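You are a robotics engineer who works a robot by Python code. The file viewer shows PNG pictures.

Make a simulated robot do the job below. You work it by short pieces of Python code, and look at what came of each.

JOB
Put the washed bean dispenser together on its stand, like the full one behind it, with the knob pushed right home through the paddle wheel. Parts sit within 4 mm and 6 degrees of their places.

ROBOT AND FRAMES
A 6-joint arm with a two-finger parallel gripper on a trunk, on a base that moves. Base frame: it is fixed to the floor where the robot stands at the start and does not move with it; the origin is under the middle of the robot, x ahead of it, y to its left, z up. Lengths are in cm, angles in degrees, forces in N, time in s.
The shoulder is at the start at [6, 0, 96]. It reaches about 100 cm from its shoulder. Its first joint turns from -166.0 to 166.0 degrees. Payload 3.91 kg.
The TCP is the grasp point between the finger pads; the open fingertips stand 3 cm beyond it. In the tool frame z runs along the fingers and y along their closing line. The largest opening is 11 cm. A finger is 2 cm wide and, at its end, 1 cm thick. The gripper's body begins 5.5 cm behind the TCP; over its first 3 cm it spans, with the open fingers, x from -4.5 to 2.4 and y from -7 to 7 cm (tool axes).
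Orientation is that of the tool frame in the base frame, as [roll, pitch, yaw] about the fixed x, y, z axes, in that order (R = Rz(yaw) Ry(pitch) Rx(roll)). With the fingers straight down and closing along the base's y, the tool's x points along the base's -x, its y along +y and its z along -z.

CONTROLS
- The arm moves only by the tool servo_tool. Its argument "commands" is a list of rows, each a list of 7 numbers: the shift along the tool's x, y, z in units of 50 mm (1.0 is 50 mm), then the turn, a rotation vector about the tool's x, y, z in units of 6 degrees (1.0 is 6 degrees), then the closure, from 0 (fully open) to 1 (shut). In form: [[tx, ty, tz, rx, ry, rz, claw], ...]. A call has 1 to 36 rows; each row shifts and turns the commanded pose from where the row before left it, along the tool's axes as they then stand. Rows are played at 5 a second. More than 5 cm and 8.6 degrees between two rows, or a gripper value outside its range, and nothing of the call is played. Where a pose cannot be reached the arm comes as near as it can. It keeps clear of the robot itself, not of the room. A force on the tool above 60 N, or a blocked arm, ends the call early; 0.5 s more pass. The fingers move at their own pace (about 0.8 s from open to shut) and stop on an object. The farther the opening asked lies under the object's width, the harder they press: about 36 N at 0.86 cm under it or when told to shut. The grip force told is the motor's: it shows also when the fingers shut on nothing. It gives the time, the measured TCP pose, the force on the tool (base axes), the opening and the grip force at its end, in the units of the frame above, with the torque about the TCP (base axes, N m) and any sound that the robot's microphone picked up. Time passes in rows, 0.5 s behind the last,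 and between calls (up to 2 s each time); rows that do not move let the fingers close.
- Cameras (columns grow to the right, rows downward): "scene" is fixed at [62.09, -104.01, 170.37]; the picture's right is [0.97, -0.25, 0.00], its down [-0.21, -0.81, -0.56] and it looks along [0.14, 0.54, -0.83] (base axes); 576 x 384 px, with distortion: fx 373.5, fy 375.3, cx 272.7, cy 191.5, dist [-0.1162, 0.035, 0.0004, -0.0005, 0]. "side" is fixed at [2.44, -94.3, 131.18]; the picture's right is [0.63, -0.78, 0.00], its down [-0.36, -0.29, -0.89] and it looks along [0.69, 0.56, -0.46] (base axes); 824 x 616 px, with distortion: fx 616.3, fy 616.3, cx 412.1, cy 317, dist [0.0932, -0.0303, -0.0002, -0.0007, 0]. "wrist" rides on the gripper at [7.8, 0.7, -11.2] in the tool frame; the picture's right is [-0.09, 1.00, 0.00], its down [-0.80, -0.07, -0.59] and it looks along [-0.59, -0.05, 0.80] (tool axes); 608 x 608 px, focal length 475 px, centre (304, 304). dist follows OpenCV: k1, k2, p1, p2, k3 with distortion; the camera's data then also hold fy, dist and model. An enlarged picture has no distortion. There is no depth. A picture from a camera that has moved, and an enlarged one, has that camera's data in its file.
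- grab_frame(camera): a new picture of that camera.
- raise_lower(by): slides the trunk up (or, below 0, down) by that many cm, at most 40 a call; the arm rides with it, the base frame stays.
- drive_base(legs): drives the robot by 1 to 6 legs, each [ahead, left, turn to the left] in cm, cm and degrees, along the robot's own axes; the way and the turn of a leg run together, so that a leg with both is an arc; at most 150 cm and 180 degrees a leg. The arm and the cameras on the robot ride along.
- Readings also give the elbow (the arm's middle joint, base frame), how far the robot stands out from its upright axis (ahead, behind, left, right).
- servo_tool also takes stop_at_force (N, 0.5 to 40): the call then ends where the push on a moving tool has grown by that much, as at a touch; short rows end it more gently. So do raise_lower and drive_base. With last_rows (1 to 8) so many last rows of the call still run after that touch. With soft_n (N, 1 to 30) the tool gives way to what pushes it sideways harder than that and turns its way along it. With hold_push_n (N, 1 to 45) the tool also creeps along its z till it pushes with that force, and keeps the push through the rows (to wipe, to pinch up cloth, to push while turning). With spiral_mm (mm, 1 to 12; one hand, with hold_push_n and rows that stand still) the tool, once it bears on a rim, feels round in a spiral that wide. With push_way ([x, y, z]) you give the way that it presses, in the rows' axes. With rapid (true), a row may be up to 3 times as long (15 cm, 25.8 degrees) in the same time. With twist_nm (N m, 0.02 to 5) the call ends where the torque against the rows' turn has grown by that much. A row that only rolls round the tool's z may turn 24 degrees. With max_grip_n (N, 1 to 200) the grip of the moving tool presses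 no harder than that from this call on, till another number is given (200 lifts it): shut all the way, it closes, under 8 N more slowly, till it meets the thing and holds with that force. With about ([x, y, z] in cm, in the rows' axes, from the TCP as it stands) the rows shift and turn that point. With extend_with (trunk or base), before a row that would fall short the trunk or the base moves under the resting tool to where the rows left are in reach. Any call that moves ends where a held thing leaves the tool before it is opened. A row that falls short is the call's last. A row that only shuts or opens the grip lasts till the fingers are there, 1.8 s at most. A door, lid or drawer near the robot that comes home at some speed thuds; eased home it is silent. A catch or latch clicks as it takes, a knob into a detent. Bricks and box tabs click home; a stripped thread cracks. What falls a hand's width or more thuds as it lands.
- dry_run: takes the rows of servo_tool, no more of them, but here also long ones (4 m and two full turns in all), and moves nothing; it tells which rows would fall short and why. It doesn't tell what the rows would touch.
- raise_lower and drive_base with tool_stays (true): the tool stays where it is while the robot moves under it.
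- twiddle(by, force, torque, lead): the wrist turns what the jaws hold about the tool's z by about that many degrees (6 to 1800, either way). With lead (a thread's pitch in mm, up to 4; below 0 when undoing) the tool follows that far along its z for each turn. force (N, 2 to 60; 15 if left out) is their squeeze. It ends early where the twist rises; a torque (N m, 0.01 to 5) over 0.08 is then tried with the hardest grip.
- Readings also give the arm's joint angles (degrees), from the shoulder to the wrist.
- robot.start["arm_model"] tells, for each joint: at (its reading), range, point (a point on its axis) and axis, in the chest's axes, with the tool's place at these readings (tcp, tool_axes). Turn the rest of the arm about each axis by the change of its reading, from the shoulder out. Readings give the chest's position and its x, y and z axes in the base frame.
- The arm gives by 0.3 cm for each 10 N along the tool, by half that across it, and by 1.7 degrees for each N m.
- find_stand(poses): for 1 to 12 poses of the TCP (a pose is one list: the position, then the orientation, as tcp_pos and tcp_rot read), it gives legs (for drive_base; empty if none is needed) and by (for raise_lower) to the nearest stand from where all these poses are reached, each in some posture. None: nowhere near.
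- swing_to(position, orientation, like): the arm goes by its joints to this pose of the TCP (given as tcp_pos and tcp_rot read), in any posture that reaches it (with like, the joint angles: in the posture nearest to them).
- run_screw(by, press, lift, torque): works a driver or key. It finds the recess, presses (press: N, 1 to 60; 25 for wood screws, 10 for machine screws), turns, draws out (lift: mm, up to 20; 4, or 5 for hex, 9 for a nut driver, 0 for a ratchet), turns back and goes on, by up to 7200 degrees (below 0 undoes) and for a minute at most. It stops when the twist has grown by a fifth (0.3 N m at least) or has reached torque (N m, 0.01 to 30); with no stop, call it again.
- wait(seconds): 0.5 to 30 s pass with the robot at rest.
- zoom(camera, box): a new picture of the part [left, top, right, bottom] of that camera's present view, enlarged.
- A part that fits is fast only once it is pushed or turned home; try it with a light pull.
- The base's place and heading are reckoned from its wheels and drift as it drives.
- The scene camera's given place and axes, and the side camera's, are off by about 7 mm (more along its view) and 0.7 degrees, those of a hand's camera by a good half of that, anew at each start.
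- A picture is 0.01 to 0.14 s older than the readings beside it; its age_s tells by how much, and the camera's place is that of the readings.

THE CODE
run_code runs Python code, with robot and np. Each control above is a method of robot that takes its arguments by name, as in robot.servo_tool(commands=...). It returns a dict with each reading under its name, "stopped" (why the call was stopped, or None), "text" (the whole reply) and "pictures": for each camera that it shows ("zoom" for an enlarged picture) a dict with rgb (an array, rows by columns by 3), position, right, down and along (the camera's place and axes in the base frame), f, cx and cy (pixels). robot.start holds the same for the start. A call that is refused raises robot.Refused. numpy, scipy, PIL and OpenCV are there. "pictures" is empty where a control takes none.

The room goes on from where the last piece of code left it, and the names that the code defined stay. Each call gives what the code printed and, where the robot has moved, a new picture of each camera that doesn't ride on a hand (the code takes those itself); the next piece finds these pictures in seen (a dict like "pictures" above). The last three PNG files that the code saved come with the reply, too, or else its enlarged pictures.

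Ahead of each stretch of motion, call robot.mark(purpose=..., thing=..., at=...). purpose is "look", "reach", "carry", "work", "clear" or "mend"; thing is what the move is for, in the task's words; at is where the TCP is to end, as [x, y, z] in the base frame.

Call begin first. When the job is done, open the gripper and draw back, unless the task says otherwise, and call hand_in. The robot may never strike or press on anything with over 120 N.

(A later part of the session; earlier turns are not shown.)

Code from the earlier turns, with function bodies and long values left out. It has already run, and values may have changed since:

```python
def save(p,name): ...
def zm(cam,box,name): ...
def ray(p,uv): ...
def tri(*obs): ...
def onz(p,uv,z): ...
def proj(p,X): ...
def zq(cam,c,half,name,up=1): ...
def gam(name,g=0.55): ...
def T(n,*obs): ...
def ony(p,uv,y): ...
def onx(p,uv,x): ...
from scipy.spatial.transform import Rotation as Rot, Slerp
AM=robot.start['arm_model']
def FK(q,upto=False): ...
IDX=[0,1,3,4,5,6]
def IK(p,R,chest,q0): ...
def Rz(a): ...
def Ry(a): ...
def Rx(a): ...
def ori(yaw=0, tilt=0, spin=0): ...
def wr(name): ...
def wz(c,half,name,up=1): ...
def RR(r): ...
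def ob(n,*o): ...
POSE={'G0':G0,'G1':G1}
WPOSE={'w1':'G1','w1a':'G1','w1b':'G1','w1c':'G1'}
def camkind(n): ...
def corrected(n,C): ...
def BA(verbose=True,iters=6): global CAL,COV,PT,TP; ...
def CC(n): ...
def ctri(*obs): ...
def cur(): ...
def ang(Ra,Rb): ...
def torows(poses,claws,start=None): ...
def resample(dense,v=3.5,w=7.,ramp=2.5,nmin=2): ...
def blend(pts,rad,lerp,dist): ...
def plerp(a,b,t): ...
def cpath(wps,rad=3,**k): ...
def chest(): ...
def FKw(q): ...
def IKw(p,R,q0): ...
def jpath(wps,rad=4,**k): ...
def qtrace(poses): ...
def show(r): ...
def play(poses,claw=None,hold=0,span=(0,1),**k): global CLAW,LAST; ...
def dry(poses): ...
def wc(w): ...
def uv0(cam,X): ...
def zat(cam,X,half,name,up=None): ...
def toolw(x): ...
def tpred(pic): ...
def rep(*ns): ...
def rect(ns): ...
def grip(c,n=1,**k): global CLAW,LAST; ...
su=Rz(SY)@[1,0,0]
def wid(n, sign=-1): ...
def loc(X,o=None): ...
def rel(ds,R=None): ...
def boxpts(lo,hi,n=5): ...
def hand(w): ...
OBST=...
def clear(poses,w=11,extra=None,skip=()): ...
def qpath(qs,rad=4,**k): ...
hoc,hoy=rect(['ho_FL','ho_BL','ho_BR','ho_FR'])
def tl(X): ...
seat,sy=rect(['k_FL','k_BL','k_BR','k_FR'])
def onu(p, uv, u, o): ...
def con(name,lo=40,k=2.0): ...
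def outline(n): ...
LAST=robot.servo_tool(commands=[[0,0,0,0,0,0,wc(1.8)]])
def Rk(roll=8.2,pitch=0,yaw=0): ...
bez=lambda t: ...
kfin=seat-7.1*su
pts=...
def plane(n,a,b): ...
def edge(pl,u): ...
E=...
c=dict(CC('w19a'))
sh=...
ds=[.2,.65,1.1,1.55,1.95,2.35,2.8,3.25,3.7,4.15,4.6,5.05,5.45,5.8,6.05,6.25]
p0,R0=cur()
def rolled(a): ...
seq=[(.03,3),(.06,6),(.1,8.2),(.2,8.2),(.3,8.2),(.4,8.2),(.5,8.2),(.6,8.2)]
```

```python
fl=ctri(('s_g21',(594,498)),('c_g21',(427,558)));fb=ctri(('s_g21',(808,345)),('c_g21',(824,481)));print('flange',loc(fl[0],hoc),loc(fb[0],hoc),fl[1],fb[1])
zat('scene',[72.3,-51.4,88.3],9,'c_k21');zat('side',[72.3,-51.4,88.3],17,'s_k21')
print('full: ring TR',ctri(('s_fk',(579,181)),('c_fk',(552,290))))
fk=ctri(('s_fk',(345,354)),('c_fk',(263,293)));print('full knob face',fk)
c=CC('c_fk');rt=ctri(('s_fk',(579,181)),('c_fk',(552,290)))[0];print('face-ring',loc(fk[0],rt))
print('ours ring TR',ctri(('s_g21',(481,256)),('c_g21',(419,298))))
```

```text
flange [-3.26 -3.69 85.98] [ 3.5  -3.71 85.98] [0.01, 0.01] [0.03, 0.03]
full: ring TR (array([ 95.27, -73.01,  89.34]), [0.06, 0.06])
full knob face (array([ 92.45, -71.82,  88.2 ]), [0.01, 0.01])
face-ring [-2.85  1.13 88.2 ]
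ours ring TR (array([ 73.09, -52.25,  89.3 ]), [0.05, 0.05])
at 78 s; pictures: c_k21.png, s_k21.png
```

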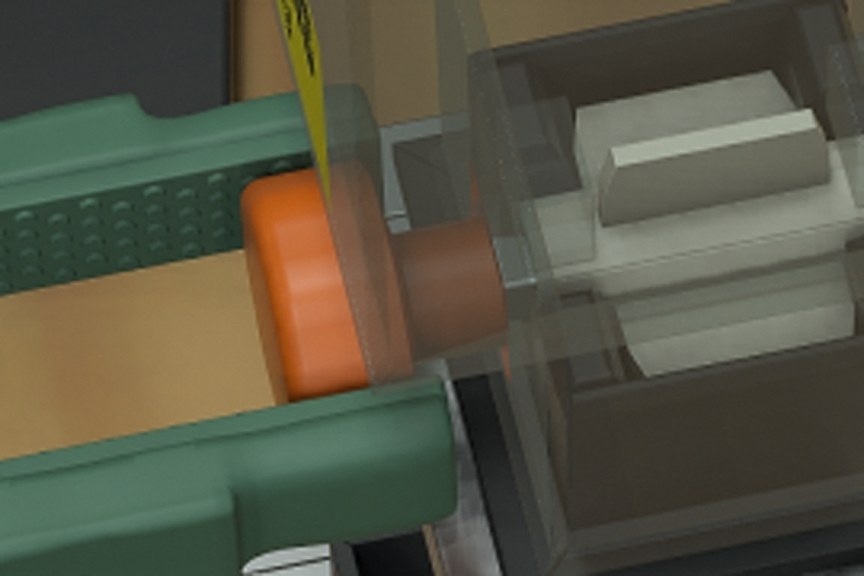

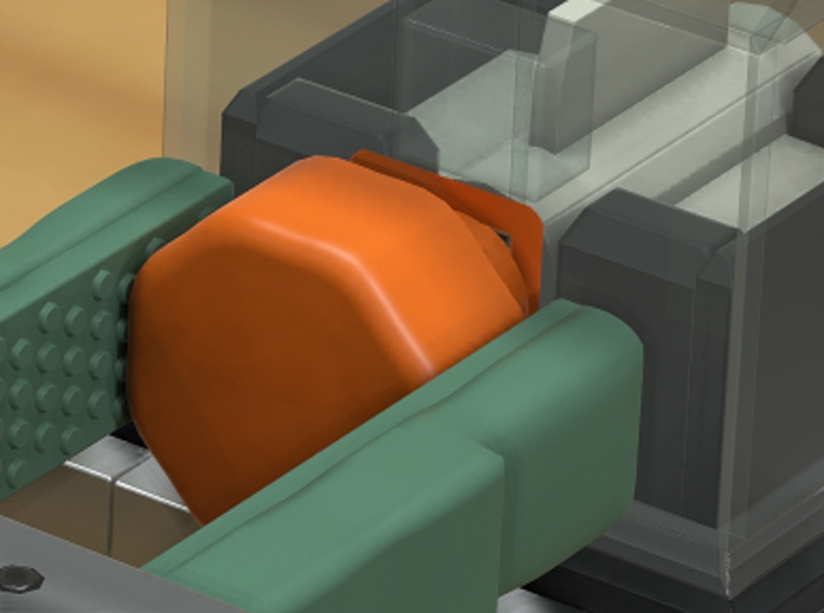

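```python
ldc,ldy=rect(['ld_1','ld_2','ld_3','ld_4']);rep('ld_h')
OBST['knob']=([70.2,-53.3,86.3],[73,-49.4,90.1]);OBST['hop']=([70.3,-57.5,95],[81.6,-45.3,105.0])
gl=np.array([ldc[0],ldc[1],76.75]);Rl=ori(ldy);prel=gl+[0,0,4.2]
p0,R0=cur();q0=IKw(p0,R0,LAST['joint angles']);q1=IKw(p0-4*su,R0,q0);q4=IKw(prel,Rl,[-5,35,0,125,0,20,10]);print(q1.round(0),q4.round(0))
def armclear(qs):
    c,A=chest();out={}
    for k,(lo,hi) in OBST.items():
        if k=='chest':continue
        m=99
        for q in qs:
            pts=[c+A@x for x in FK(q,True)[2]]
            X=np.vstack([np.linspace(pts[3],pts[4],6),np.linspace(pts[4],pts[5],12)])
            m=min(m,np.linalg.norm(np.maximum(0,np.maximum(np.array(lo)-X,X-np.array(hi))),axis=1).min())
        if m<14:out[k]=round(float(m),1)
    print('forearm axis near:',out)
def trace(path,q,v=True):
    qs=[]
    for p,R in path:
        q=IKw(p,R,q);qs.append(q)
        if v:print(p.round(1),R[:,2].round(2),q[IDX].round(0))
    armclear(qs)
path=qpath([q0,q1,q4],rad=[2],w=7.5);trace(path,q0);clear(path[3:],4.5)
```

```text
[ 66.96 -31.95  73.15] yaw -12.66 size 12.1 11.08
ld_h [ 64.62 -31.96  75.31] [0.06 0.07 0.08]
[ 76.  58.   0. 127. 105.  91.  -4.] [-14.  29.   0. 124.  -0.  26.  27.]
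[ 68.2 -51.4  88.2] [ 1.   -0.02 -0.  ] [ 69.  56. 126. 112.  91.  -2.]
[ 66.3 -51.1  88.1] [ 1.   -0.01 -0.01] [ 73.  57. 126. 107.  91.  -3.]
[ 65.8 -48.3  87.8] [ 0.99  0.12 -0.04] [ 72.  56. 127. 101.  88.  -3.]
[ 65.7 -45.6  87.5] [ 0.97  0.24 -0.07] [ 69.  55. 127.  97.  86.  -2.]
[ 65.5 -43.1  87. ] [ 0.93  0.36 -0.11] [ 66.  54. 127.  93.  84.  -1.]
[ 65.1 -40.7  86.5] [ 0.87  0.47 -0.15] [ 62.  53. 127.  89.  81.   1.]
[ 64.4 -38.4  86. ] [ 0.8   0.57 -0.19] [ 59.  52. 127.  85.  79.   2.]
[ 63.5 -36.5  85.5] [ 0.72  0.65 -0.24] [ 56.  51. 126.  81.  76.   3.]
[ 62.4 -34.9  84.9] [ 0.63  0.72 -0.29] [ 52.  50. 126.  77.  74.   4.]
[ 61.2 -33.5  84.2] [ 0.53  0.78 -0.34] [ 49.  49. 126.  73.  72.   5.]
[ 60.  -32.5  83.6] [ 0.42  0.82 -0.39] [ 45.  48. 126.  69.  69.   6.]
[ 58.8 -31.7  82.9] [ 0.32  0.84 -0.44] [ 42.  47. 126.  65.  67.   8.]
[ 57.6 -31.2  82.3] [ 0.21  0.85 -0.49] [ 38.  46. 126.  61.  64.   9.]
[ 56.5 -31.1  81.6] [ 0.11  0.83 -0.54] [ 35.  45. 126.  57.  62.  10.]
[ 55.6 -31.2  81. ] [ 0.01  0.8  -0.6 ] [ 31.  44. 126.  53.  59.  11.]
[ 54.9 -31.6  80.5] [-0.07  0.76 -0.65] [ 28.  42. 126.  49.  57.  12.]
[ 54.5 -32.1  79.9] [-0.15  0.7  -0.7 ] [ 24.  41. 126.  45.  54.  14.]
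[ 54.4 -32.7  79.5] [-0.21  0.63 -0.75] [ 21.  40. 125.  41.  52.  15.]
[ 54.6 -33.4  79.1] [-0.25  0.56 -0.79] [ 17.  39. 125.  37.  49.  16.]
[ 55.  -34.   78.9] [-0.28  0.47 -0.83] [ 14.  38. 125.  33.  47.  17.]
[ 55.9 -34.6  78.7] [-0.29  0.39 -0.87] [ 10.  37. 125.  28.  44.  18.]
[ 57.  -35.1  78.7] [-0.29  0.31 -0.91] [  7.  36. 125.  24.  41.  20.]
[ 58.4 -35.3  78.7] [-0.27  0.23 -0.94] [  3.  35. 125.  20.  39.  21.]
[ 60.  -35.2  78.9] [-0.23  0.16 -0.96] [ -1.  33. 125.  16.  36.  22.]
[ 61.7 -34.8  79.3] [-0.18  0.1  -0.98] [ -4.  32. 125.  12.  34.  23.]
[ 63.6 -34.1  79.8] [-0.12  0.05 -0.99] [ -8.  31. 125.   8.  31.  25.]
[ 65.5 -33.   80.4] [-0.06  0.02 -1.  ] [-12.  30. 125.   3.  28.  26.]
[ 66.6 -32.2  80.8] [-0.01  0.   -1.  ] [-14.  29. 124.   1.  27.  27.]
[ 67.  -31.9  81. ] [ 0.  0. -1.] [-14.  29. 124.  -0.  26.  27.]
forearm axis near: {'chute': 12.5, 'hop': 8.3, 'funnel': 10.4, 'knob': 12.4}
near: {'plate': (2.4, 0), 'lid': (2.3, 19), 'lidh': (0.6, 21), 'chest': (0.0, 14), 'hop': (2.5, 17), 'knob': (1.6, 0)} of 26
at 78 s; pictures: none, as the robot has not moved
```

```python
def mk(B_,C_,qend):
    A_=p0-3.5*su;ts=np.linspace(0,1,60);Rs=[FKw(q1+(qend-q1)*t)[1] for t in ts]
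    Re=Rs[-1];fix=Rot.from_matrix(Rl@Re.T).as_rotvec();Rs=[Rot.from_rotvec(fix*t).as_matrix()@R for t,R in zip(ts,Rs)]
    bez=lambda t:(1-t)**3*A_+3*(1-t)**2*t*np.array(B_)+3*(1-t)*t*t*np.array(C_)+t**3*prel
    dense=[(p0-3.5*su*t,R0) for t in np.linspace(0,1,8)[:-1]]+[(bez(t),R) for t,R in zip(ts,Rs)]
    return resample(dense,w=7.5,v=3.0)
qe=IKw([63,-45,88],ori(-12.7),[25,25,0,120,0,40,-10]);print(qe.round(0))
for B_,C_,qq in [([58,-48,89],[62,-33,90],q4),([59,-47,89],[65,-33,90],qe),([61,-45,89],[66,-33,88],qe)]:
    path=mk(B_,C_,qq);print(B_,C_,len(path));trace(path,q0,False);clear(path[3:],4.5)
path=mk([59,-47,89],[65,-33,90],qe);trace(path,q0);print(robot.dry_run(commands=torows(path,[.5]*99))['text'])
```

```text
[ 13.  16.   0. 123.  -0.  42.  -0.]
[58, -48, 89] [62, -33, 90] 30
forearm axis near: {'chute': 11.5, 'hop': 1.5, 'funnel': 9.3, 'knob': 13.2}
near: {'lidh': (2.4, 26), 'hop': (0.0, 15), 'funnel': (1.6, 16), 'knob': (2.3, 0)} of 27
[59, -47, 89] [65, -33, 90] 28
forearm axis near: {'chute': 12.3, 'hop': 3.0, 'funnel': 9.9, 'knob': 13.8}
near: {'lidh': (2.4, 24), 'hop': (0.0, 15), 'funnel': (2.2, 13), 'knob': (2.3, 0)} of 25
[61, -45, 89] [66, -33, 88] 28
forearm axis near: {'chute': 11.1, 'hop': 2.7, 'funnel': 8.8, 'knob': 12.6}
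near: {'lidh': (2.4, 24), 'hop': (0.0, 14), 'funnel': (1.3, 14), 'knob': (2.0, 0)} of 25
[ 68.3 -51.4  88.2] [ 1.   -0.02 -0.  ] [ 69.  56. 126. 112.  91.  -2.]
[ 66.6 -51.4  88.2] [ 1.   -0.02 -0.  ] [ 72.  57. 126. 109.  91.  -3.]
[ 65.  -51.   88.3] [ 1.    0.06 -0.02] [ 75.  55. 125. 101.  89.  -2.]
[ 64.3 -50.3  88.4] [ 0.98  0.18 -0.04] [ 75.  53. 123.  94.  87.   2.]
[ 63.8 -49.6  88.4] [ 0.95  0.29 -0.07] [ 74.  50. 121.  88.  86.   5.]
[ 63.3 -48.8  88.5] [ 0.91  0.4  -0.11] [ 73.  48. 119.  82.  85.   7.]
[ 63.  -48.   88.6] [ 0.85  0.5  -0.15] [ 71.  46. 118.  77.  85.   9.]
[ 62.8 -47.1  88.7] [ 0.79  0.59 -0.2 ] [ 68.  44. 116.  72.  84.  10.]
[ 62.6 -46.1  88.7] [ 0.71  0.66 -0.24] [ 65.  42. 115.  68.  84.  10.]
[ 62.5 -45.1  88.7] [ 0.63  0.72 -0.3 ] [ 61.  40. 114.  64.  83.  11.]
[ 62.5 -44.1  88.7] [ 0.54  0.77 -0.35] [ 58.  38. 114.  61.  82.  11.]
[ 62.6 -43.   88.6] [ 0.45  0.8  -0.41] [ 54.  37. 113.  57.  81.  12.]
[ 62.7 -42.   88.5] [ 0.36  0.81 -0.47] [ 49.  35. 113.  54.  79.  12.]
[ 62.9 -41.   88.4] [ 0.27  0.81 -0.52] [ 45.  33. 112.  51.  77.  12.]
[ 63.2 -39.9  88.2] [ 0.19  0.79 -0.58] [ 40.  32. 112.  48.  75.  12.]
[ 63.4 -38.9  87.9] [ 0.11  0.76 -0.64] [ 35.  30. 112.  46.  73.  12.]
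[ 63.7 -38.   87.6] [ 0.04  0.72 -0.7 ] [ 30.  29. 112.  43.  70.  13.]
[ 64.1 -37.   87.3] [-0.02  0.66 -0.75] [ 25.  28. 113.  40.  67.  13.]
[ 64.4 -36.1  86.9] [-0.07  0.6  -0.8 ] [ 20.  27. 113.  37.  64.  14.]
[ 64.8 -35.3  86.4] [-0.1   0.53 -0.84] [ 15.  26. 113.  33.  61.  14.]
[ 65.1 -34.6  85.8] [-0.13  0.45 -0.89] [ 10.  26. 114.  30.  57.  15.]
[ 65.5 -33.9  85.2] [-0.13  0.37 -0.92] [  6.  26. 115.  26.  53.  16.]
[ 65.8 -33.3  84.5] [-0.13  0.29 -0.95] [  1.  26. 116.  22.  48.  17.]
[ 66.2 -32.8  83.7] [-0.11  0.2  -0.97] [ -4.  26. 118.  18.  44.  18.]
[ 66.5 -32.4  82.8] [-0.08  0.13 -0.99] [ -8.  27. 120.  13.  38.  20.]
[ 66.8 -32.1  81.8] [-0.04  0.05 -1.  ] [-12.  28. 122.   6.  32.  23.]
[ 66.9 -32.   81.2] [-0.01  0.01 -1.  ] [-14.  29. 124.   2.  28.  26.]
[ 67.  -31.9  81. ] [ 0. -0. -1.] [-14.  29. 124.  -0.  26.  27.]
forearm axis near: {'chute': 12.3, 'hop': 3.0, 'funnel': 9.9, 'knob': 13.8}
every row is in reach
at 78 s; pictures: scene, side
```

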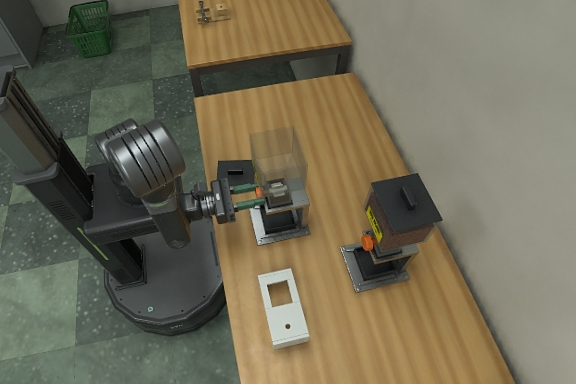

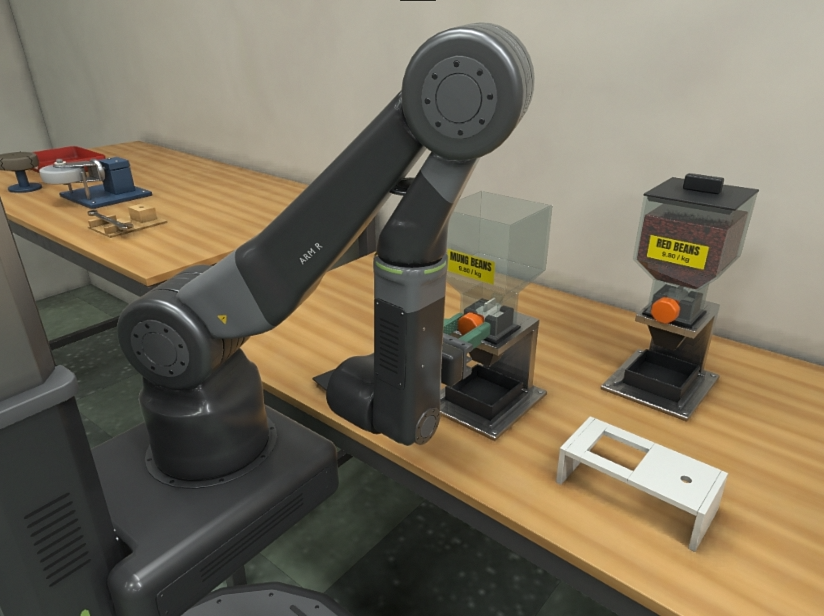

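```python
from scipy.optimize import minimize
AX=np.array(AM['axis'],float);AX[2]=[0,0,1];AX/=np.linalg.norm(AX,axis=1)[:,None];PTS=np.array(AM['point']);AT=np.array(AM['at'])
def FKv(Q):
    n=len(Q);c,A=chest();R=np.tile(A,(n,1,1));t=np.tile(c,(n,1));pts=[];Rs=[]
    for i in range(7):
        pts.append(R@PTS[i]+t)
        if i!=2:
            Ri=Rot.from_rotvec(np.radians(Q[:,i]-AT[i])[:,None]*AX[i]).as_matrix()
            t=t+np.einsum('nij,nj->ni',R,PTS[i]-Ri@PTS[i]);R=R@Ri
        Rs.append(R)
    return R@np.array(AM['tcp'])+t,R@np.array(AM['tool_axes']).T,pts,Rs
HS=hand(4.5)[::7]
def bdist(X,k):
    lo,hi=map(np.array,OBST[k]);d=np.maximum(lo-X,X-hi);return np.linalg.norm(np.maximum(d,0),axis=-1)+np.minimum(d.max(-1),0)
def optpath(qa,qb,ks,n=28):
    t=np.linspace(0,1,n)[:,None]
    def Qof(x):
        c1=qa+(qb-qa)/3;c2=qa+(qb-qa)*2/3;c1=c1.copy();c2=c2.copy();c1[IDX]+=x[:6]*10;c2[IDX]+=x[6:]*10
        return (1-t)**3*qa+3*(1-t)**2*t*c1+3*(1-t)*t*t*c2+t**3*qb
    def cost(x,v=False):
        Q=Qof(x);p,R,pts,_=FKv(Q);X=np.einsum('nij,kj->nki',R,HS)+p[:,None]
        dr=np.degrees(Rot.from_matrix(np.einsum('nji,njk->nik',R[:-1],R[1:])).magnitude());dp=np.linalg.norm(np.diff(p,axis=0),axis=1)
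        c=n*(np.sum(dp**2)/9+np.sum(dr**2)/56+np.sum(np.diff(Q,axis=0)**2)/400)/20
        for k,m in ks.items():
            d=bdist(X,k).min(1);mm=np.minimum(m,np.minimum(d[0]+8*t[:,0],d[-1]+8*(1-t[:,0])));c+=3*np.sum(np.maximum(0,mm-d)**2)
        F=np.stack([pts[4]+(pts[5]-pts[4])*s for s in (0,.35,.7,1)],1);d=bdist(F,'hop').min(1);c+=2*np.sum(np.maximum(0,13.5-d)**2)
        rr=np.linalg.norm(pts[5][:,:2]-pts[0][:,:2],axis=1);c+=2*np.sum(np.maximum(0,19-rr)**2)
        c+=np.sum(np.maximum(0,24-Q[:,5])**2)*.2+np.sum(np.maximum(0,Q[:,3]-140)**2)
        if v:print('len',dp.sum().round(1),'turn',dr.sum().round(0),'cost',round(c,1))
        return c
    s=minimize(cost,np.zeros(12),method='BFGS',options={'maxiter':60});cost(s.x,True);return Qof(s.x)
q1=IKw(p0-3.5*su,R0,q0)
KS={'hop':5,'funnel':5,'knob':3,'plate':3,'chest':5,'lidh':3,'table':5}
cand={}
for nm,yaw,seed in (('near',ldy,[-14,29,0,124,0,26,27]),('far',ldy+180,[-14,29,0,124,0,26,-153])):
    qb=IKw(prel,ori(yaw),seed);Q=optpath(q1,qb,KS)
    dense=[(p0-3.5*su*t,R0) for t in np.linspace(0,1,8)[:-1]]+[FKw(q) for q in Q]
    path=resample(dense,w=7.5,v=3.0);cand[nm]=path;print(nm,len(path));trace(path,q0);clear(path[3:],4.5)
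```

```text
len 26.8 turn 175.0 cost 37.5
near 28
[ 68.4 -51.4  88.2] [ 1.   -0.02 -0.  ] [ 69.  56. 126. 112.  91.  -2.]
[ 66.6 -51.4  88.2] [ 1.   -0.02 -0.  ] [ 72.  57. 126. 109.  91.  -3.]
[ 65.  -51.   88.3] [ 1.    0.03 -0.02] [ 75.  56. 126. 103.  90.  -5.]
[ 64.3 -50.4  88.3] [ 0.99  0.11 -0.05] [ 76.  53. 125.  97.  87.  -6.]
[ 63.8 -49.6  88.2] [ 0.98  0.19 -0.1 ] [ 75.  51. 124.  93.  84.  -7.]
[ 63.5 -48.6  88. ] [ 0.95  0.26 -0.15] [ 74.  48. 124.  89.  81.  -8.]
[ 63.2 -47.6  87.8] [ 0.92  0.33 -0.22] [ 72.  45. 124.  85.  78.  -9.]
[ 63.1 -46.5  87.5] [ 0.88  0.39 -0.28] [ 70.  43. 123.  82.  75.  -9.]
[ 62.9 -45.4  87.1] [ 0.83  0.43 -0.35] [ 67.  40. 123.  79.  72.  -9.]
[ 62.9 -44.2  86.8] [ 0.77  0.47 -0.42] [ 63.  37. 124.  77.  68.  -9.]
[ 62.8 -43.1  86.5] [ 0.71  0.5  -0.49] [ 59.  35. 124.  74.  65.  -9.]
[ 62.8 -41.8  86.2] [ 0.65  0.52 -0.55] [ 55.  32. 124.  72.  61.  -8.]
[ 62.8 -40.6  85.9] [ 0.59  0.53 -0.62] [ 50.  30. 125.  69.  57.  -8.]
[ 62.7 -39.3  85.7] [ 0.52  0.52 -0.67] [ 45.  27. 125.  67.  53.  -7.]
[ 62.6 -38.1  85.5] [ 0.46  0.51 -0.72] [ 39.  25. 126.  64.  50.  -6.]
[ 62.6 -36.8  85.3] [ 0.41  0.49 -0.77] [ 33.  23. 126.  62.  46.  -4.]
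[ 62.5 -35.7  85.1] [ 0.36  0.47 -0.81] [ 27.  21. 127.  59.  42.  -3.]
[ 62.4 -34.6  84.9] [ 0.31  0.43 -0.85] [ 21.  20. 127.  56.  39.  -1.]
[ 62.4 -33.6  84.7] [ 0.27  0.4  -0.88] [ 15.  19. 128.  52.  35.   2.]
[ 62.4 -32.7  84.5] [ 0.23  0.36 -0.9 ] [  9.  18. 128.  48.  33.   4.]
[ 62.6 -32.   84.3] [ 0.2   0.33 -0.92] [  4.  18. 128.  43.  30.   7.]
[ 62.9 -31.4  84. ] [ 0.17  0.29 -0.94] [ -1.  19. 128.  37.  28.  10.]
[ 63.4 -31.   83.6] [ 0.13  0.24 -0.96] [ -6.  20. 128.  30.  27.  14.]
[ 64.1 -30.9  83.1] [ 0.1   0.19 -0.98] [ -9.  21. 127.  23.  26.  17.]
[ 65.  -31.   82.5] [ 0.07  0.13 -0.99] [-12.  24. 126.  15.  25.  21.]
[ 66.  -31.4  81.7] [ 0.03  0.06 -1.  ] [-14.  27. 125.   7.  26.  24.]
[ 66.7 -31.8  81.1] [ 0.01  0.02 -1.  ] [-14.  29. 125.   2.  26.  26.]
[ 67.  -31.9  81. ] [-0.  0. -1.] [-14.  29. 124.  -0.  26.  27.]
forearm axis near: {'hop': 13.4}
near: {'lidh': (2.4, 24), 'knob': (2.5, 0)} of 25
len 45.2 turn 300.0 cost 105.8
far 44
[ 68.3 -51.4  88.2] [ 1.   -0.02 -0.  ] [ 69.  56. 126. 112.  91.  -2.]
[ 66.6 -51.4  88.2] [ 1.   -0.02 -0.  ] [ 72.  57. 126. 108.  91.  -3.]
[ 65.  -50.8  88.3] [1.   0.03 0.03] [ 75.  59. 126. 103.  93.  -8.]
[ 64.2 -49.9  88.4] [0.99 0.1  0.08] [ 76.  60. 125.  98.  95. -13.]
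[ 63.4 -49.   88.6] [0.98 0.18 0.12] [ 76.  61. 124.  93.  97. -20.]
[ 62.6 -48.   88.8] [0.95 0.25 0.16] [ 76.  62. 123.  88.  99. -25.]
[ 61.8 -47.   89. ] [0.93 0.33 0.19] [ 75.  63. 122.  84. 101. -31.]
[ 61.  -46.   89.3] [0.89 0.4  0.22] [ 75.  63. 121.  80. 102. -37.]
[ 60.4 -45.   89.6] [0.85 0.47 0.23] [ 74.  62. 120.  76. 103. -43.]
[ 59.7 -44.   89.9] [0.81 0.54 0.24] [ 72.  62. 120.  73. 103. -49.]
[ 59.2 -43.   90.2] [0.76 0.61 0.24] [ 71.  61. 120.  70. 103. -55.]
[ 58.8 -41.9  90.5] [0.7  0.67 0.23] [ 69.  60. 120.  67. 103. -60.]
[ 58.4 -40.8  90.8] [0.65 0.74 0.21] [ 67.  58. 120.  65. 103. -65.]
[ 58.  -39.7  91. ] [0.58 0.79 0.18] [ 64.  56. 120.  63. 102. -71.]
[ 57.7 -38.7  91.2] [0.52 0.84 0.15] [ 62.  55. 120.  61. 101. -76.]
[ 57.4 -37.5  91.3] [0.46 0.88 0.11] [ 59.  52. 120.  59. 100. -80.]
[ 57.1 -36.4  91.4] [0.39 0.92 0.07] [ 56.  50. 121.  58.  99. -85.]
[ 56.8 -35.4  91.5] [0.33 0.95 0.02] [ 53.  48. 121.  56.  97. -89.]
[ 56.5 -34.3  91.5] [ 0.26  0.96 -0.04] [ 50.  46. 122.  55.  95. -93.]
[ 56.1 -33.3  91.4] [ 0.2   0.98 -0.09] [ 47.  43. 122.  54.  93. -97.]
[ 55.8 -32.4  91.2] [ 0.13  0.98 -0.15] [  44.   41.  123.   53.   91. -101.]
[ 55.4 -31.5  91.1] [ 0.08  0.98 -0.21] [  41.   38.  124.   52.   89. -105.]
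[ 55.  -30.7  90.8] [ 0.02  0.96 -0.27] [  38.   36.  124.   51.   87. -108.]
[ 54.6 -30.   90.5] [-0.03  0.94 -0.33] [  34.   34.  125.   50.   84. -112.]
[ 54.2 -29.4  90.2] [-0.07  0.92 -0.39] [  31.   31.  125.   49.   81. -115.]
[ 53.8 -28.9  89.8] [-0.11  0.89 -0.45] [  28.   29.  126.   48.   79. -118.]
[ 53.5 -28.5  89.4] [-0.15  0.85 -0.51] [  24.   27.  127.   47.   76. -121.]
[ 53.3 -28.2  89. ] [-0.17  0.8  -0.57] [  21.   25.  127.   46.   73. -124.]
[ 53.1 -28.1  88.5] [-0.2   0.76 -0.62] [  18.   23.  128.   44.   70. -127.]
[ 53.  -28.   88.1] [-0.21  0.71 -0.68] [  15.   21.  128.   43.   67. -129.]
[ 53.1 -28.1  87.6] [-0.22  0.65 -0.72] [  11.   20.  129.   42.   64. -132.]
[ 53.2 -28.2  87.2] [-0.22  0.6  -0.77] [   8.   19.  129.   40.   61. -135.]
[ 53.5 -28.5  86.7] [-0.21  0.54 -0.81] [   5.   17.  129.   38.   58. -137.]
[ 54.1 -28.8  86.3] [-0.2   0.48 -0.85] [   2.   17.  129.   36.   54. -139.]
[ 54.8 -29.2  85.9] [-0.18  0.43 -0.89] [  -0.   16.  129.   33.   51. -141.]
[ 55.7 -29.6  85.4] [-0.16  0.37 -0.92] [  -3.   16.  129.   30.   48. -143.]
[ 56.8 -30.   85. ] [-0.14  0.31 -0.94] [  -6.   17.  129.   27.   44. -145.]
[ 58.1 -30.4  84.6] [-0.11  0.25 -0.96] [  -8.   17.  129.   24.   41. -147.]
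[ 59.6 -30.8  84.1] [-0.09  0.19 -0.98] [ -10.   19.  128.   20.   38. -149.]
[ 61.3 -31.2  83.5] [-0.06  0.14 -0.99] [ -11.   21.  128.   15.   35. -150.]
[ 63.3 -31.5  82.8] [-0.04  0.09 -1.  ] [ -13.   23.  127.   10.   32. -151.]
[ 65.3 -31.8  81.8] [-0.02  0.04 -1.  ] [ -14.   26.  125.    5.   29. -152.]
[ 66.5 -31.9  81.2] [-0.    0.01 -1.  ] [ -14.   29.  125.    1.   27. -153.]
[ 67.  -31.9  81. ] [ 0. -0. -1.] [ -14.   29.  124.   -0.   26. -153.]
forearm axis near: {'hop': 13.3}
near: {'lidh': (2.4, 40), 'knob': (2.6, 0)} of 41
at 78 s; pictures: none, as the robot has not moved
```

```python
path=cand['near'];d=robot.dry_run(commands=torows(path,[.55]*99))['text'];print(d)
if 'every row' in d:
    robot.mark(purpose='clear',thing='knob',at=(p0-3.5*su).round(1).tolist())
    LAST=robot.servo_tool(commands=[[0,0,0,0,0,0,wc(4.9)]]);CLAW=wc(4.9);show(LAST)
    robot.mark(purpose='reach',thing='lid',at=gl.round(1).tolist())
    play(path,claw=wc(3.2),span=(.4,.8))
    POSE['G22']=LAST
    wr('w22');WPOSE['w22']='G22'
    zat('side',[74,-51.4,87],40,'s_g22');zat('scene',[74,-51.4,88.3],18,'c_g22')
```

```text
every row is in reach
{'stopped': None, 'tcp_pos': [69.16, -51.3, 88.33], 'tcp_rot': [-107.6, -89.5, -73.6], 'wrist_force': [-0.3, 1.3, -0.3], 'moment': [-0.01, 0.03, 0.01], 'width': 4.94, 'finger_force': 0.0, 'joint angles': [67.2, 56.5, 0.0, 125.4, 113.8, 90.6, -1.4], 'chest position': [32.17, -32.44, 95.91]}
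clock: 85.7
tcp_pos: [67.16, -31.97, 80.69]
tcp_rot: [-179.6, 0.4, 167.2]
wrist_force: [-0.1, 0.3, 0.8]
moment: [0.02, -0.02, -0.03]
width: 3.24
finger_force: 0.2
joint angles: [-14.4, 29.7, 0.0, 124.8, -1.1, 25.4, 27.9]
elbow: [54.51, -27.96, 135.89]
joints allow a turn about the tool's z of: [140.0, -200.0]
trunk travel left (down, up): [-37.5, 16.5]
robot x, y, heading: [31.85, -32.31, 0.1]
stands out: [39.7, 28.0, 28.0, 28.0]
chest position: [32.22, -32.21, 96.0]
chest axes: [[1.0, -0.0049, -0.0006], [0.0049, 1.0, -0.0002], [0.0006, 0.0002, 1.0]]
at 86 s; pictures: scene, side, w22.png, s_g22.png, c_g22.png
```

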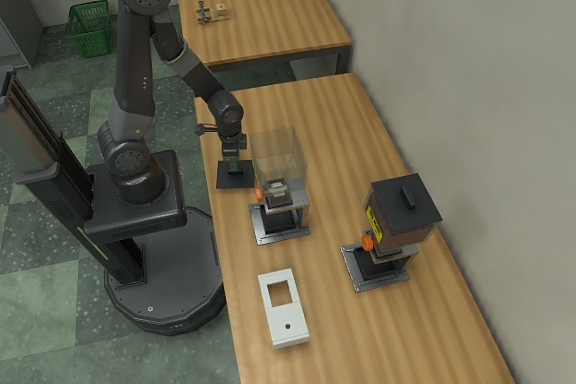

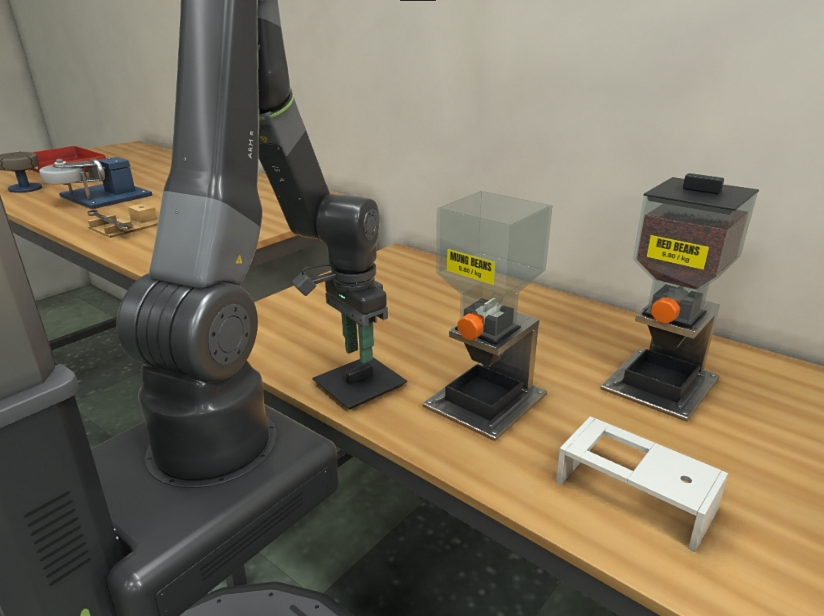

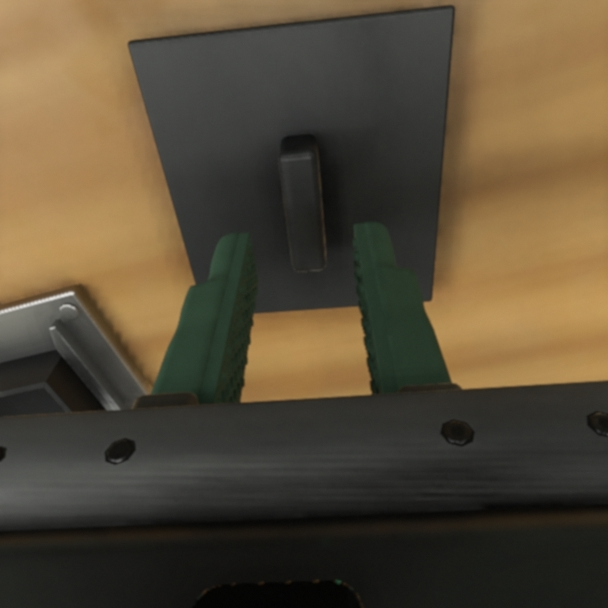

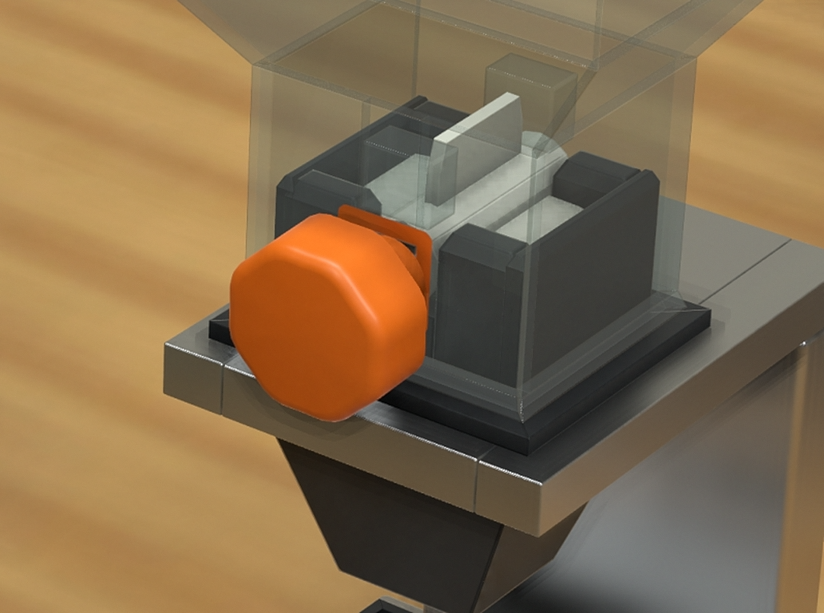

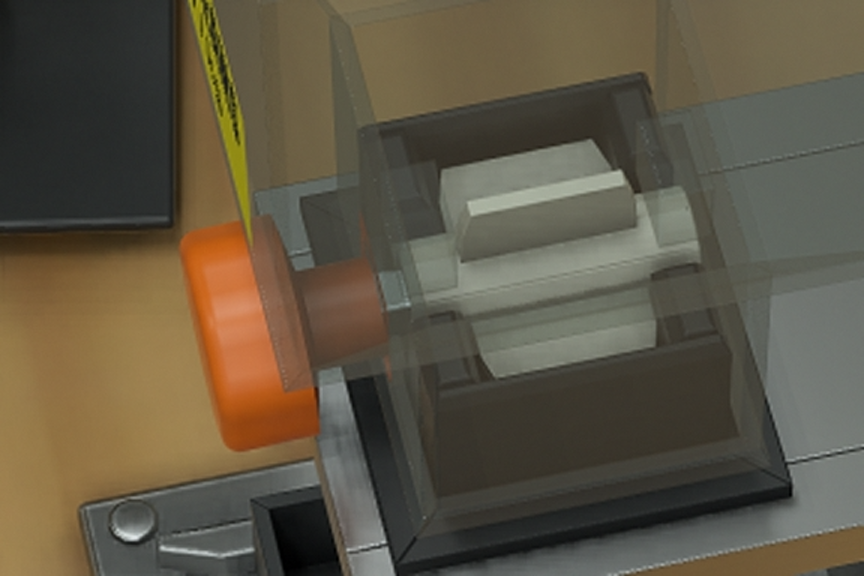

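```python
zat('side',[72.3,-51.4,88.3],20,'s_k22');zat('side',[76,-51.4,103],48,'s_r22');con('s_r22',60,2.0);zat('scene',[76,-51.4,104],24,'c_r22');con('c_r22',50,2.0)
print('lid corners',[ctri(('w22',a),('s_lid',b),('c_lid',c)) for a,b,c in [((454,6),(26,273),(147,76)),((128,42),(316,512),(116,513)),((431,300),(490,87),(727,60))]])
```

```text
lid corners [(array([ 62.27, -25.19,  73.13]), [0.01, 0.01, 0.0]), (array([ 59.86, -35.98,  73.09]), [0.02, 0.04, 0.03]), (array([ 74.1 , -27.82,  73.08]), [0.05, 0.04, 0.01])]
at 86 s; pictures: s_k22.png, s_r22.png, c_r22.png
```

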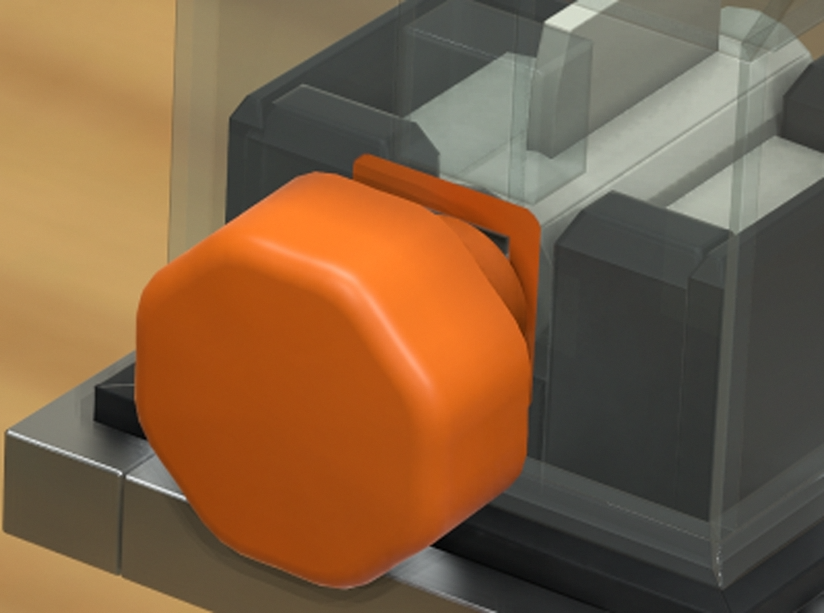

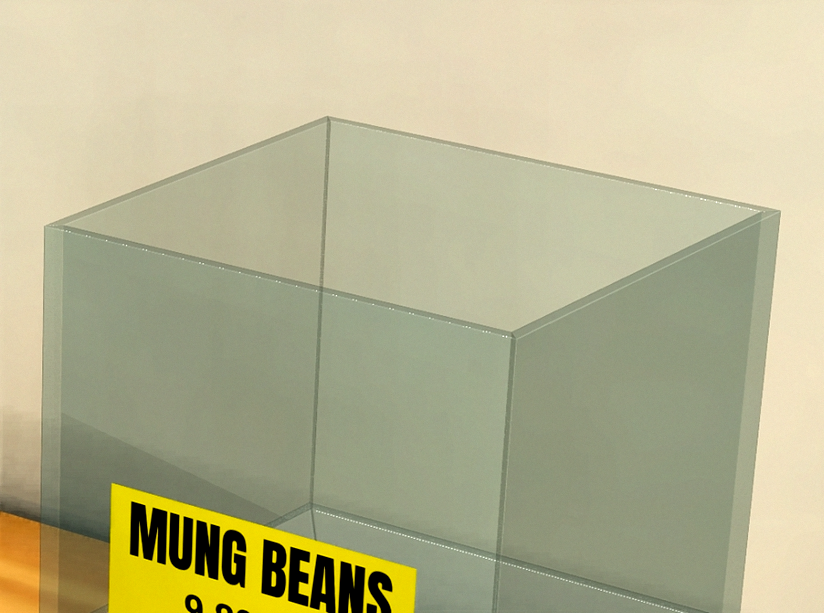

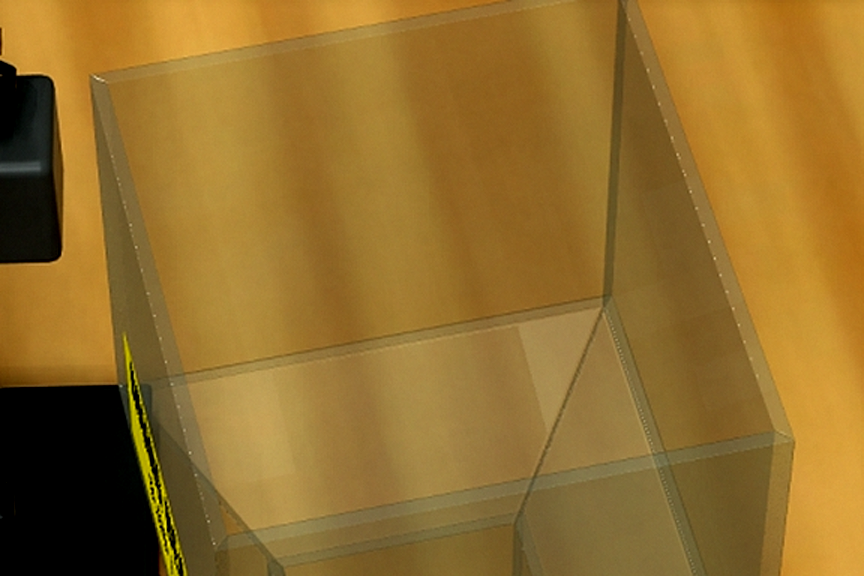

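```python
FL=ctri(('s_r22',(44,226)),('c_r22',(89,74)));FR=ctri(('s_r22',(512,341)),('c_r22',(214,551)));BR=ctri(('s_r22',(781,210)),('c_r22',(795,441)))
BL=onz(CC('s_r22'),(328,116),FL[0][2]);print(FL,FR,BR,BL)
rim=(FL[0]+BR[0]+FR[0]+BL)/4;a=BR[0]-FR[0]+BL-FL[0];b=FL[0]-FR[0]+BL-BR[0]
rimy=(np.degrees(np.arctan2(a[1],a[0]))+np.degrees(np.arctan2(-b[0],b[1])))/2;print('rim',rim,loc(rim,hoc),rimy)
kf=ctri(('s_k22',(290,415)),('c_g22',(201,344)));print('knob face',kf,loc(kf[0],hoc))
rt=ctri(('s_k22',(544,212)),('c_g22',(388,305)));print('ring',rt,loc(rt[0],hoc))
gl=np.array([66.96,-31.93,76.7])
robot.mark(purpose='reach',thing='lid',at=gl.round(1).tolist())
play(cpath([(gl,Rl)],v=1.6,ramp=2));grip(1.0)
POSE['G23']=LAST;wr('w23');WPOSE['w23']='G23'
```

```text
(array([ 70.66, -45.17, 104.98]), [0.01, 0.01]) (array([ 70.41, -57.09, 104.91]), [0.02, 0.02]) (array([ 81.39, -57.4 , 104.97]), [0.01, 0.01]) [ 81.6  -45.47 104.98]
rim [ 76.015  -51.2825 104.96  ] [  0.23   0.18 104.96] -1.3494905744428127
knob face (array([ 70.08, -51.43,  88.09]), [0.03, 0.03]) [-5.7  -0.1  88.09]
ring (array([ 73.09, -52.29,  89.32]), [0.05, 0.05]) [-2.67 -0.89 89.32]
clock: 87.0
tcp_pos: [66.91, -31.9, 76.58]
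tcp_rot: [179.9, -0.3, 167.2]
wrist_force: [-0.2, 0.2, 0.3]
moment: [-0.02, 0.0, -0.02]
width: 3.24
finger_force: 0.0
joint angles: [-14.2, 37.6, 0.0, 125.3, 0.7, 17.3, 26.1]
elbow: [59.78, -27.13, 133.28]
joints allow a turn about the tool's z of: [140.0, -200.0]
trunk travel left (down, up): [-37.5, 16.5]
robot x, y, heading: [31.85, -32.31, 0.1]
stands out: [39.5, 28.0, 28.0, 28.0]
chest position: [32.24, -32.2, 96.0]
chest axes: [[1.0, -0.0049, -0.0009], [0.0049, 1.0, -0.0002], [0.0009, 0.0002, 1.0]]
clock: 87.8
tcp_pos: [66.88, -31.86, 76.56]
tcp_rot: [-180.0, -0.3, 167.2]
wrist_force: [1.8, 0.3, -0.4]
mean force: [-0.01, 0.16, 0.25]
moment: [-0.03, -0.01, -0.03]
width: 1.31
finger_force: 36.0
joint angles: [-14.3, 37.7, 0.0, 125.3, 0.5, 17.2, 26.3]
elbow: [59.87, -26.91, 133.03]
joints allow a turn about the tool's z of: [140.0, -200.0]
trunk travel left (down, up): [-37.5, 16.5]
robot x, y, heading: [31.85, -32.31, 0.1]
stands out: [39.5, 28.0, 28.0, 28.0]
chest position: [32.23, -32.2, 96.0]
chest axes: [[1.0, -0.0049, -0.0007], [0.0049, 1.0, -0.0002], [0.0007, 0.0002, 1.0]]
at 88 s; pictures: scene, side, w23.png
```

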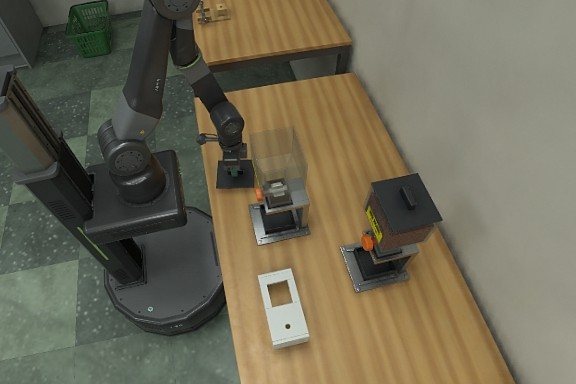

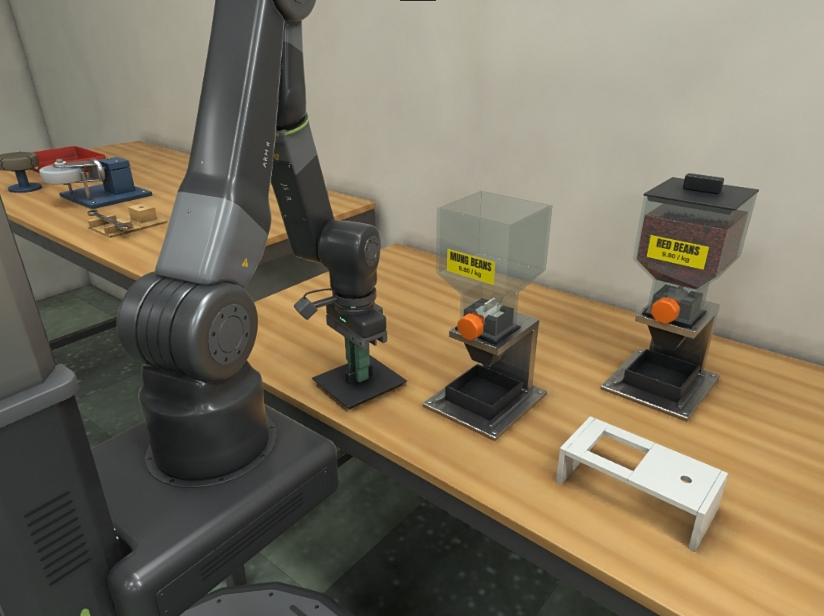

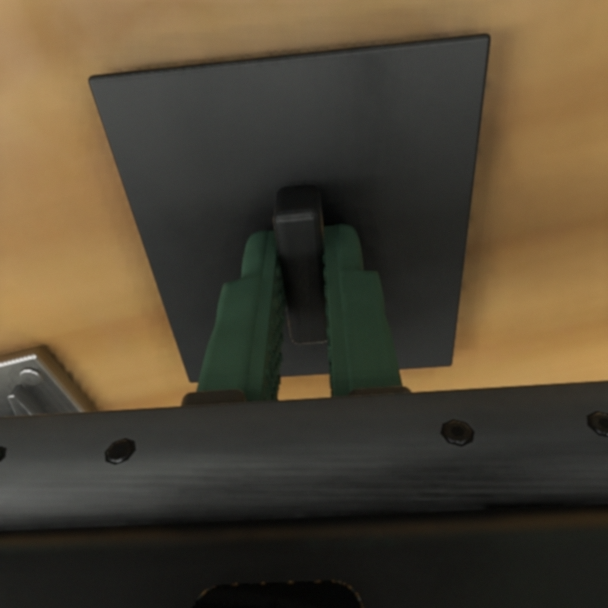

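```python
p0,R0=cur();lfin=np.array([rim[0],rim[1]+0.1,108.7]);Rlf=ori(-91.35,-0.3)
for k in ('lid','lidh'):OBST.pop(k)
path=cpath([(p0+[0,0,8],R0),([69,-34,112.5],ori(-60)),(lfin+[0,0,4.8],Rlf),(lfin+[0,0,1.6],Rlf)],rad=[4,6,2.5],v=3.5)
LEX=boxpts([-6.2,-5.6,3.4],[6.1,5.6,4.5]);trace(path,np.array(LAST['joint angles']));clear(path[2:-2],1.3,LEX);print(robot.dry_run(commands=torows(path,[1]*99))['text'])
```

```text
[ 66.9 -31.9  77.2] [-0.01  0.   -1.  ] [-14.  37. 125.   0.  18.  26.]
[ 66.9 -31.9  79.2] [-0.01  0.   -1.  ] [-14.  33. 125.   0.  23.  26.]
[ 66.9 -31.9  82.6] [-0.01  0.   -1.  ] [-14.  26. 124.   0.  30.  27.]
[ 67.  -32.   85.9] [-0.  0. -1.] [-14.  20. 122.   0.  38.  29.]
[ 67.2 -32.2  89.3] [-0.  0. -1.] [-13.  15. 120.   0.  45.  34.]
[ 67.5 -32.5  92.6] [-0.  0. -1.] [-13.  11. 117.   0.  52.  39.]
[ 67.7 -32.7  95.9] [-0.  0. -1.] [-12.   7. 114.   0.  59.  44.]
[ 68.  -33.   99.2] [-0.  0. -1.] [-11.   5. 110.   0.  66.  49.]
[ 68.2 -33.2 102.6] [-0.  0. -1.] [-11.   2. 106.   0.  72.  54.]
[ 68.5 -33.5 105.9] [-0.  0. -1.] [-10.   1. 102.   0.  78.  59.]
[ 68.9 -34.1 109.2] [-0.  0. -1.] [-9. -0. 97.  0. 83. 64.]
[ 69.7 -35.8 111.6] [-0.  0. -1.] [-6.  0. 93.  0. 87. 67.]
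[ 70.9 -38.6 112.7] [-0.  0. -1.] [-1.  2. 89.  0. 88. 69.]
[ 72.1 -41.6 112.9] [-0.  0. -1.] [ 5.  5. 86.  0. 89. 69.]
[ 73.4 -44.7 113.1] [-0.  0. -1.] [ 9.  8. 83.  0. 89. 70.]
[ 74.7 -47.8 113.3] [-0.  0. -1.] [14. 11. 80.  0. 90. 71.]
[ 75.9 -50.8 112.9] [ 0.    0.01 -1.  ] [17. 14. 77.  0. 89. 73.]
[ 76.  -51.2 111. ] [ 0.    0.01 -1.  ] [18. 15. 79.  0. 86. 73.]
[ 76.  -51.2 110.3] [ 0.    0.01 -1.  ] [18. 15. 80.  0. 85. 73.]
forearm axis near: {'hop': 13.7}
near: {} of 15
every row is in reach
at 88 s; pictures: scene, side
```

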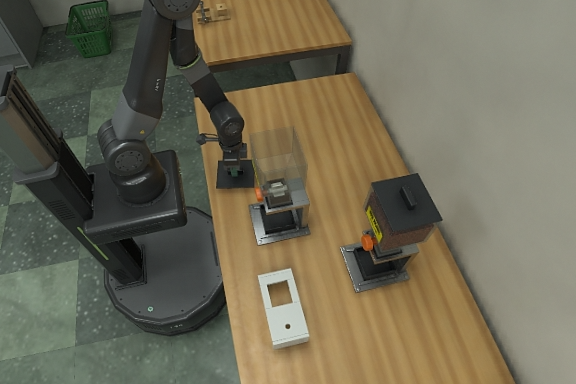

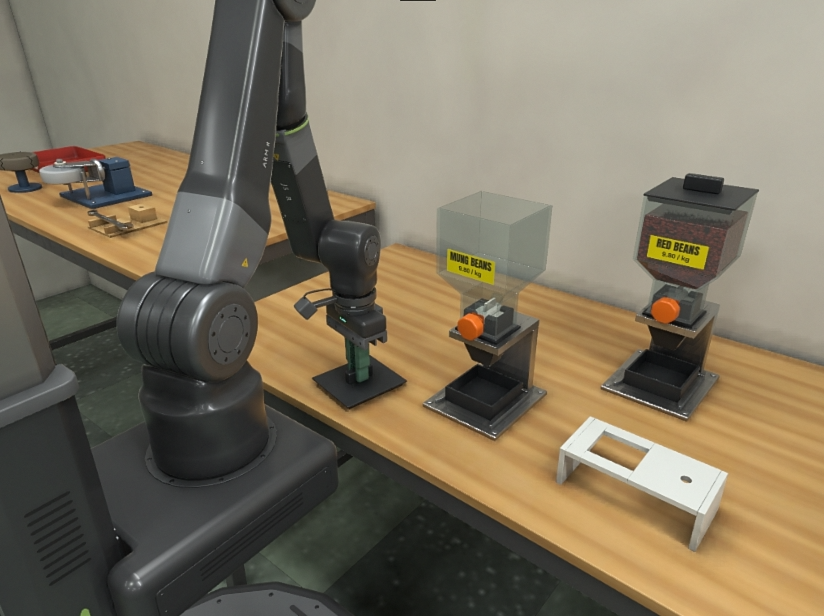

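```python
robot.mark(purpose='carry',thing='lid',at=lfin.round(1).tolist())
play(path)
POSE['G24']=LAST;wr('w24');WPOSE['w24']='G24'
zat('side',[76,-51.4,105],48,'s_r24');con('s_r24',10,1.4);zat('scene',[76,-51.4,106],30,'c_r24');con('c_r24',10,1.6)
```

```text
clock: 92.7
tcp_pos: [76.05, -51.11, 110.43]
tcp_rot: [180.0, -0.3, 89.0]
wrist_force: [0.4, -0.1, -1.4]
moment: [-0.02, -0.02, 0.02]
width: 1.31
finger_force: 36.6
joint angles: [17.3, 14.8, 0.0, 79.7, 0.3, 85.5, 73.4]
elbow: [44.19, -34.44, 138.96]
joints allow a turn about the tool's z of: [90.0, -240.0]
trunk travel left (down, up): [-37.5, 16.5]
robot x, y, heading: [31.85, -32.31, 0.1]
stands out: [49.9, 28.0, 28.0, 28.0]
chest position: [32.28, -32.32, 95.94]
chest axes: [[1.0, -0.0049, -0.0006], [0.0049, 1.0, 0.0004], [0.0006, -0.0004, 1.0]]
at 93 s; pictures: scene, side, w24.png, s_r24.png, c_r24.png
```

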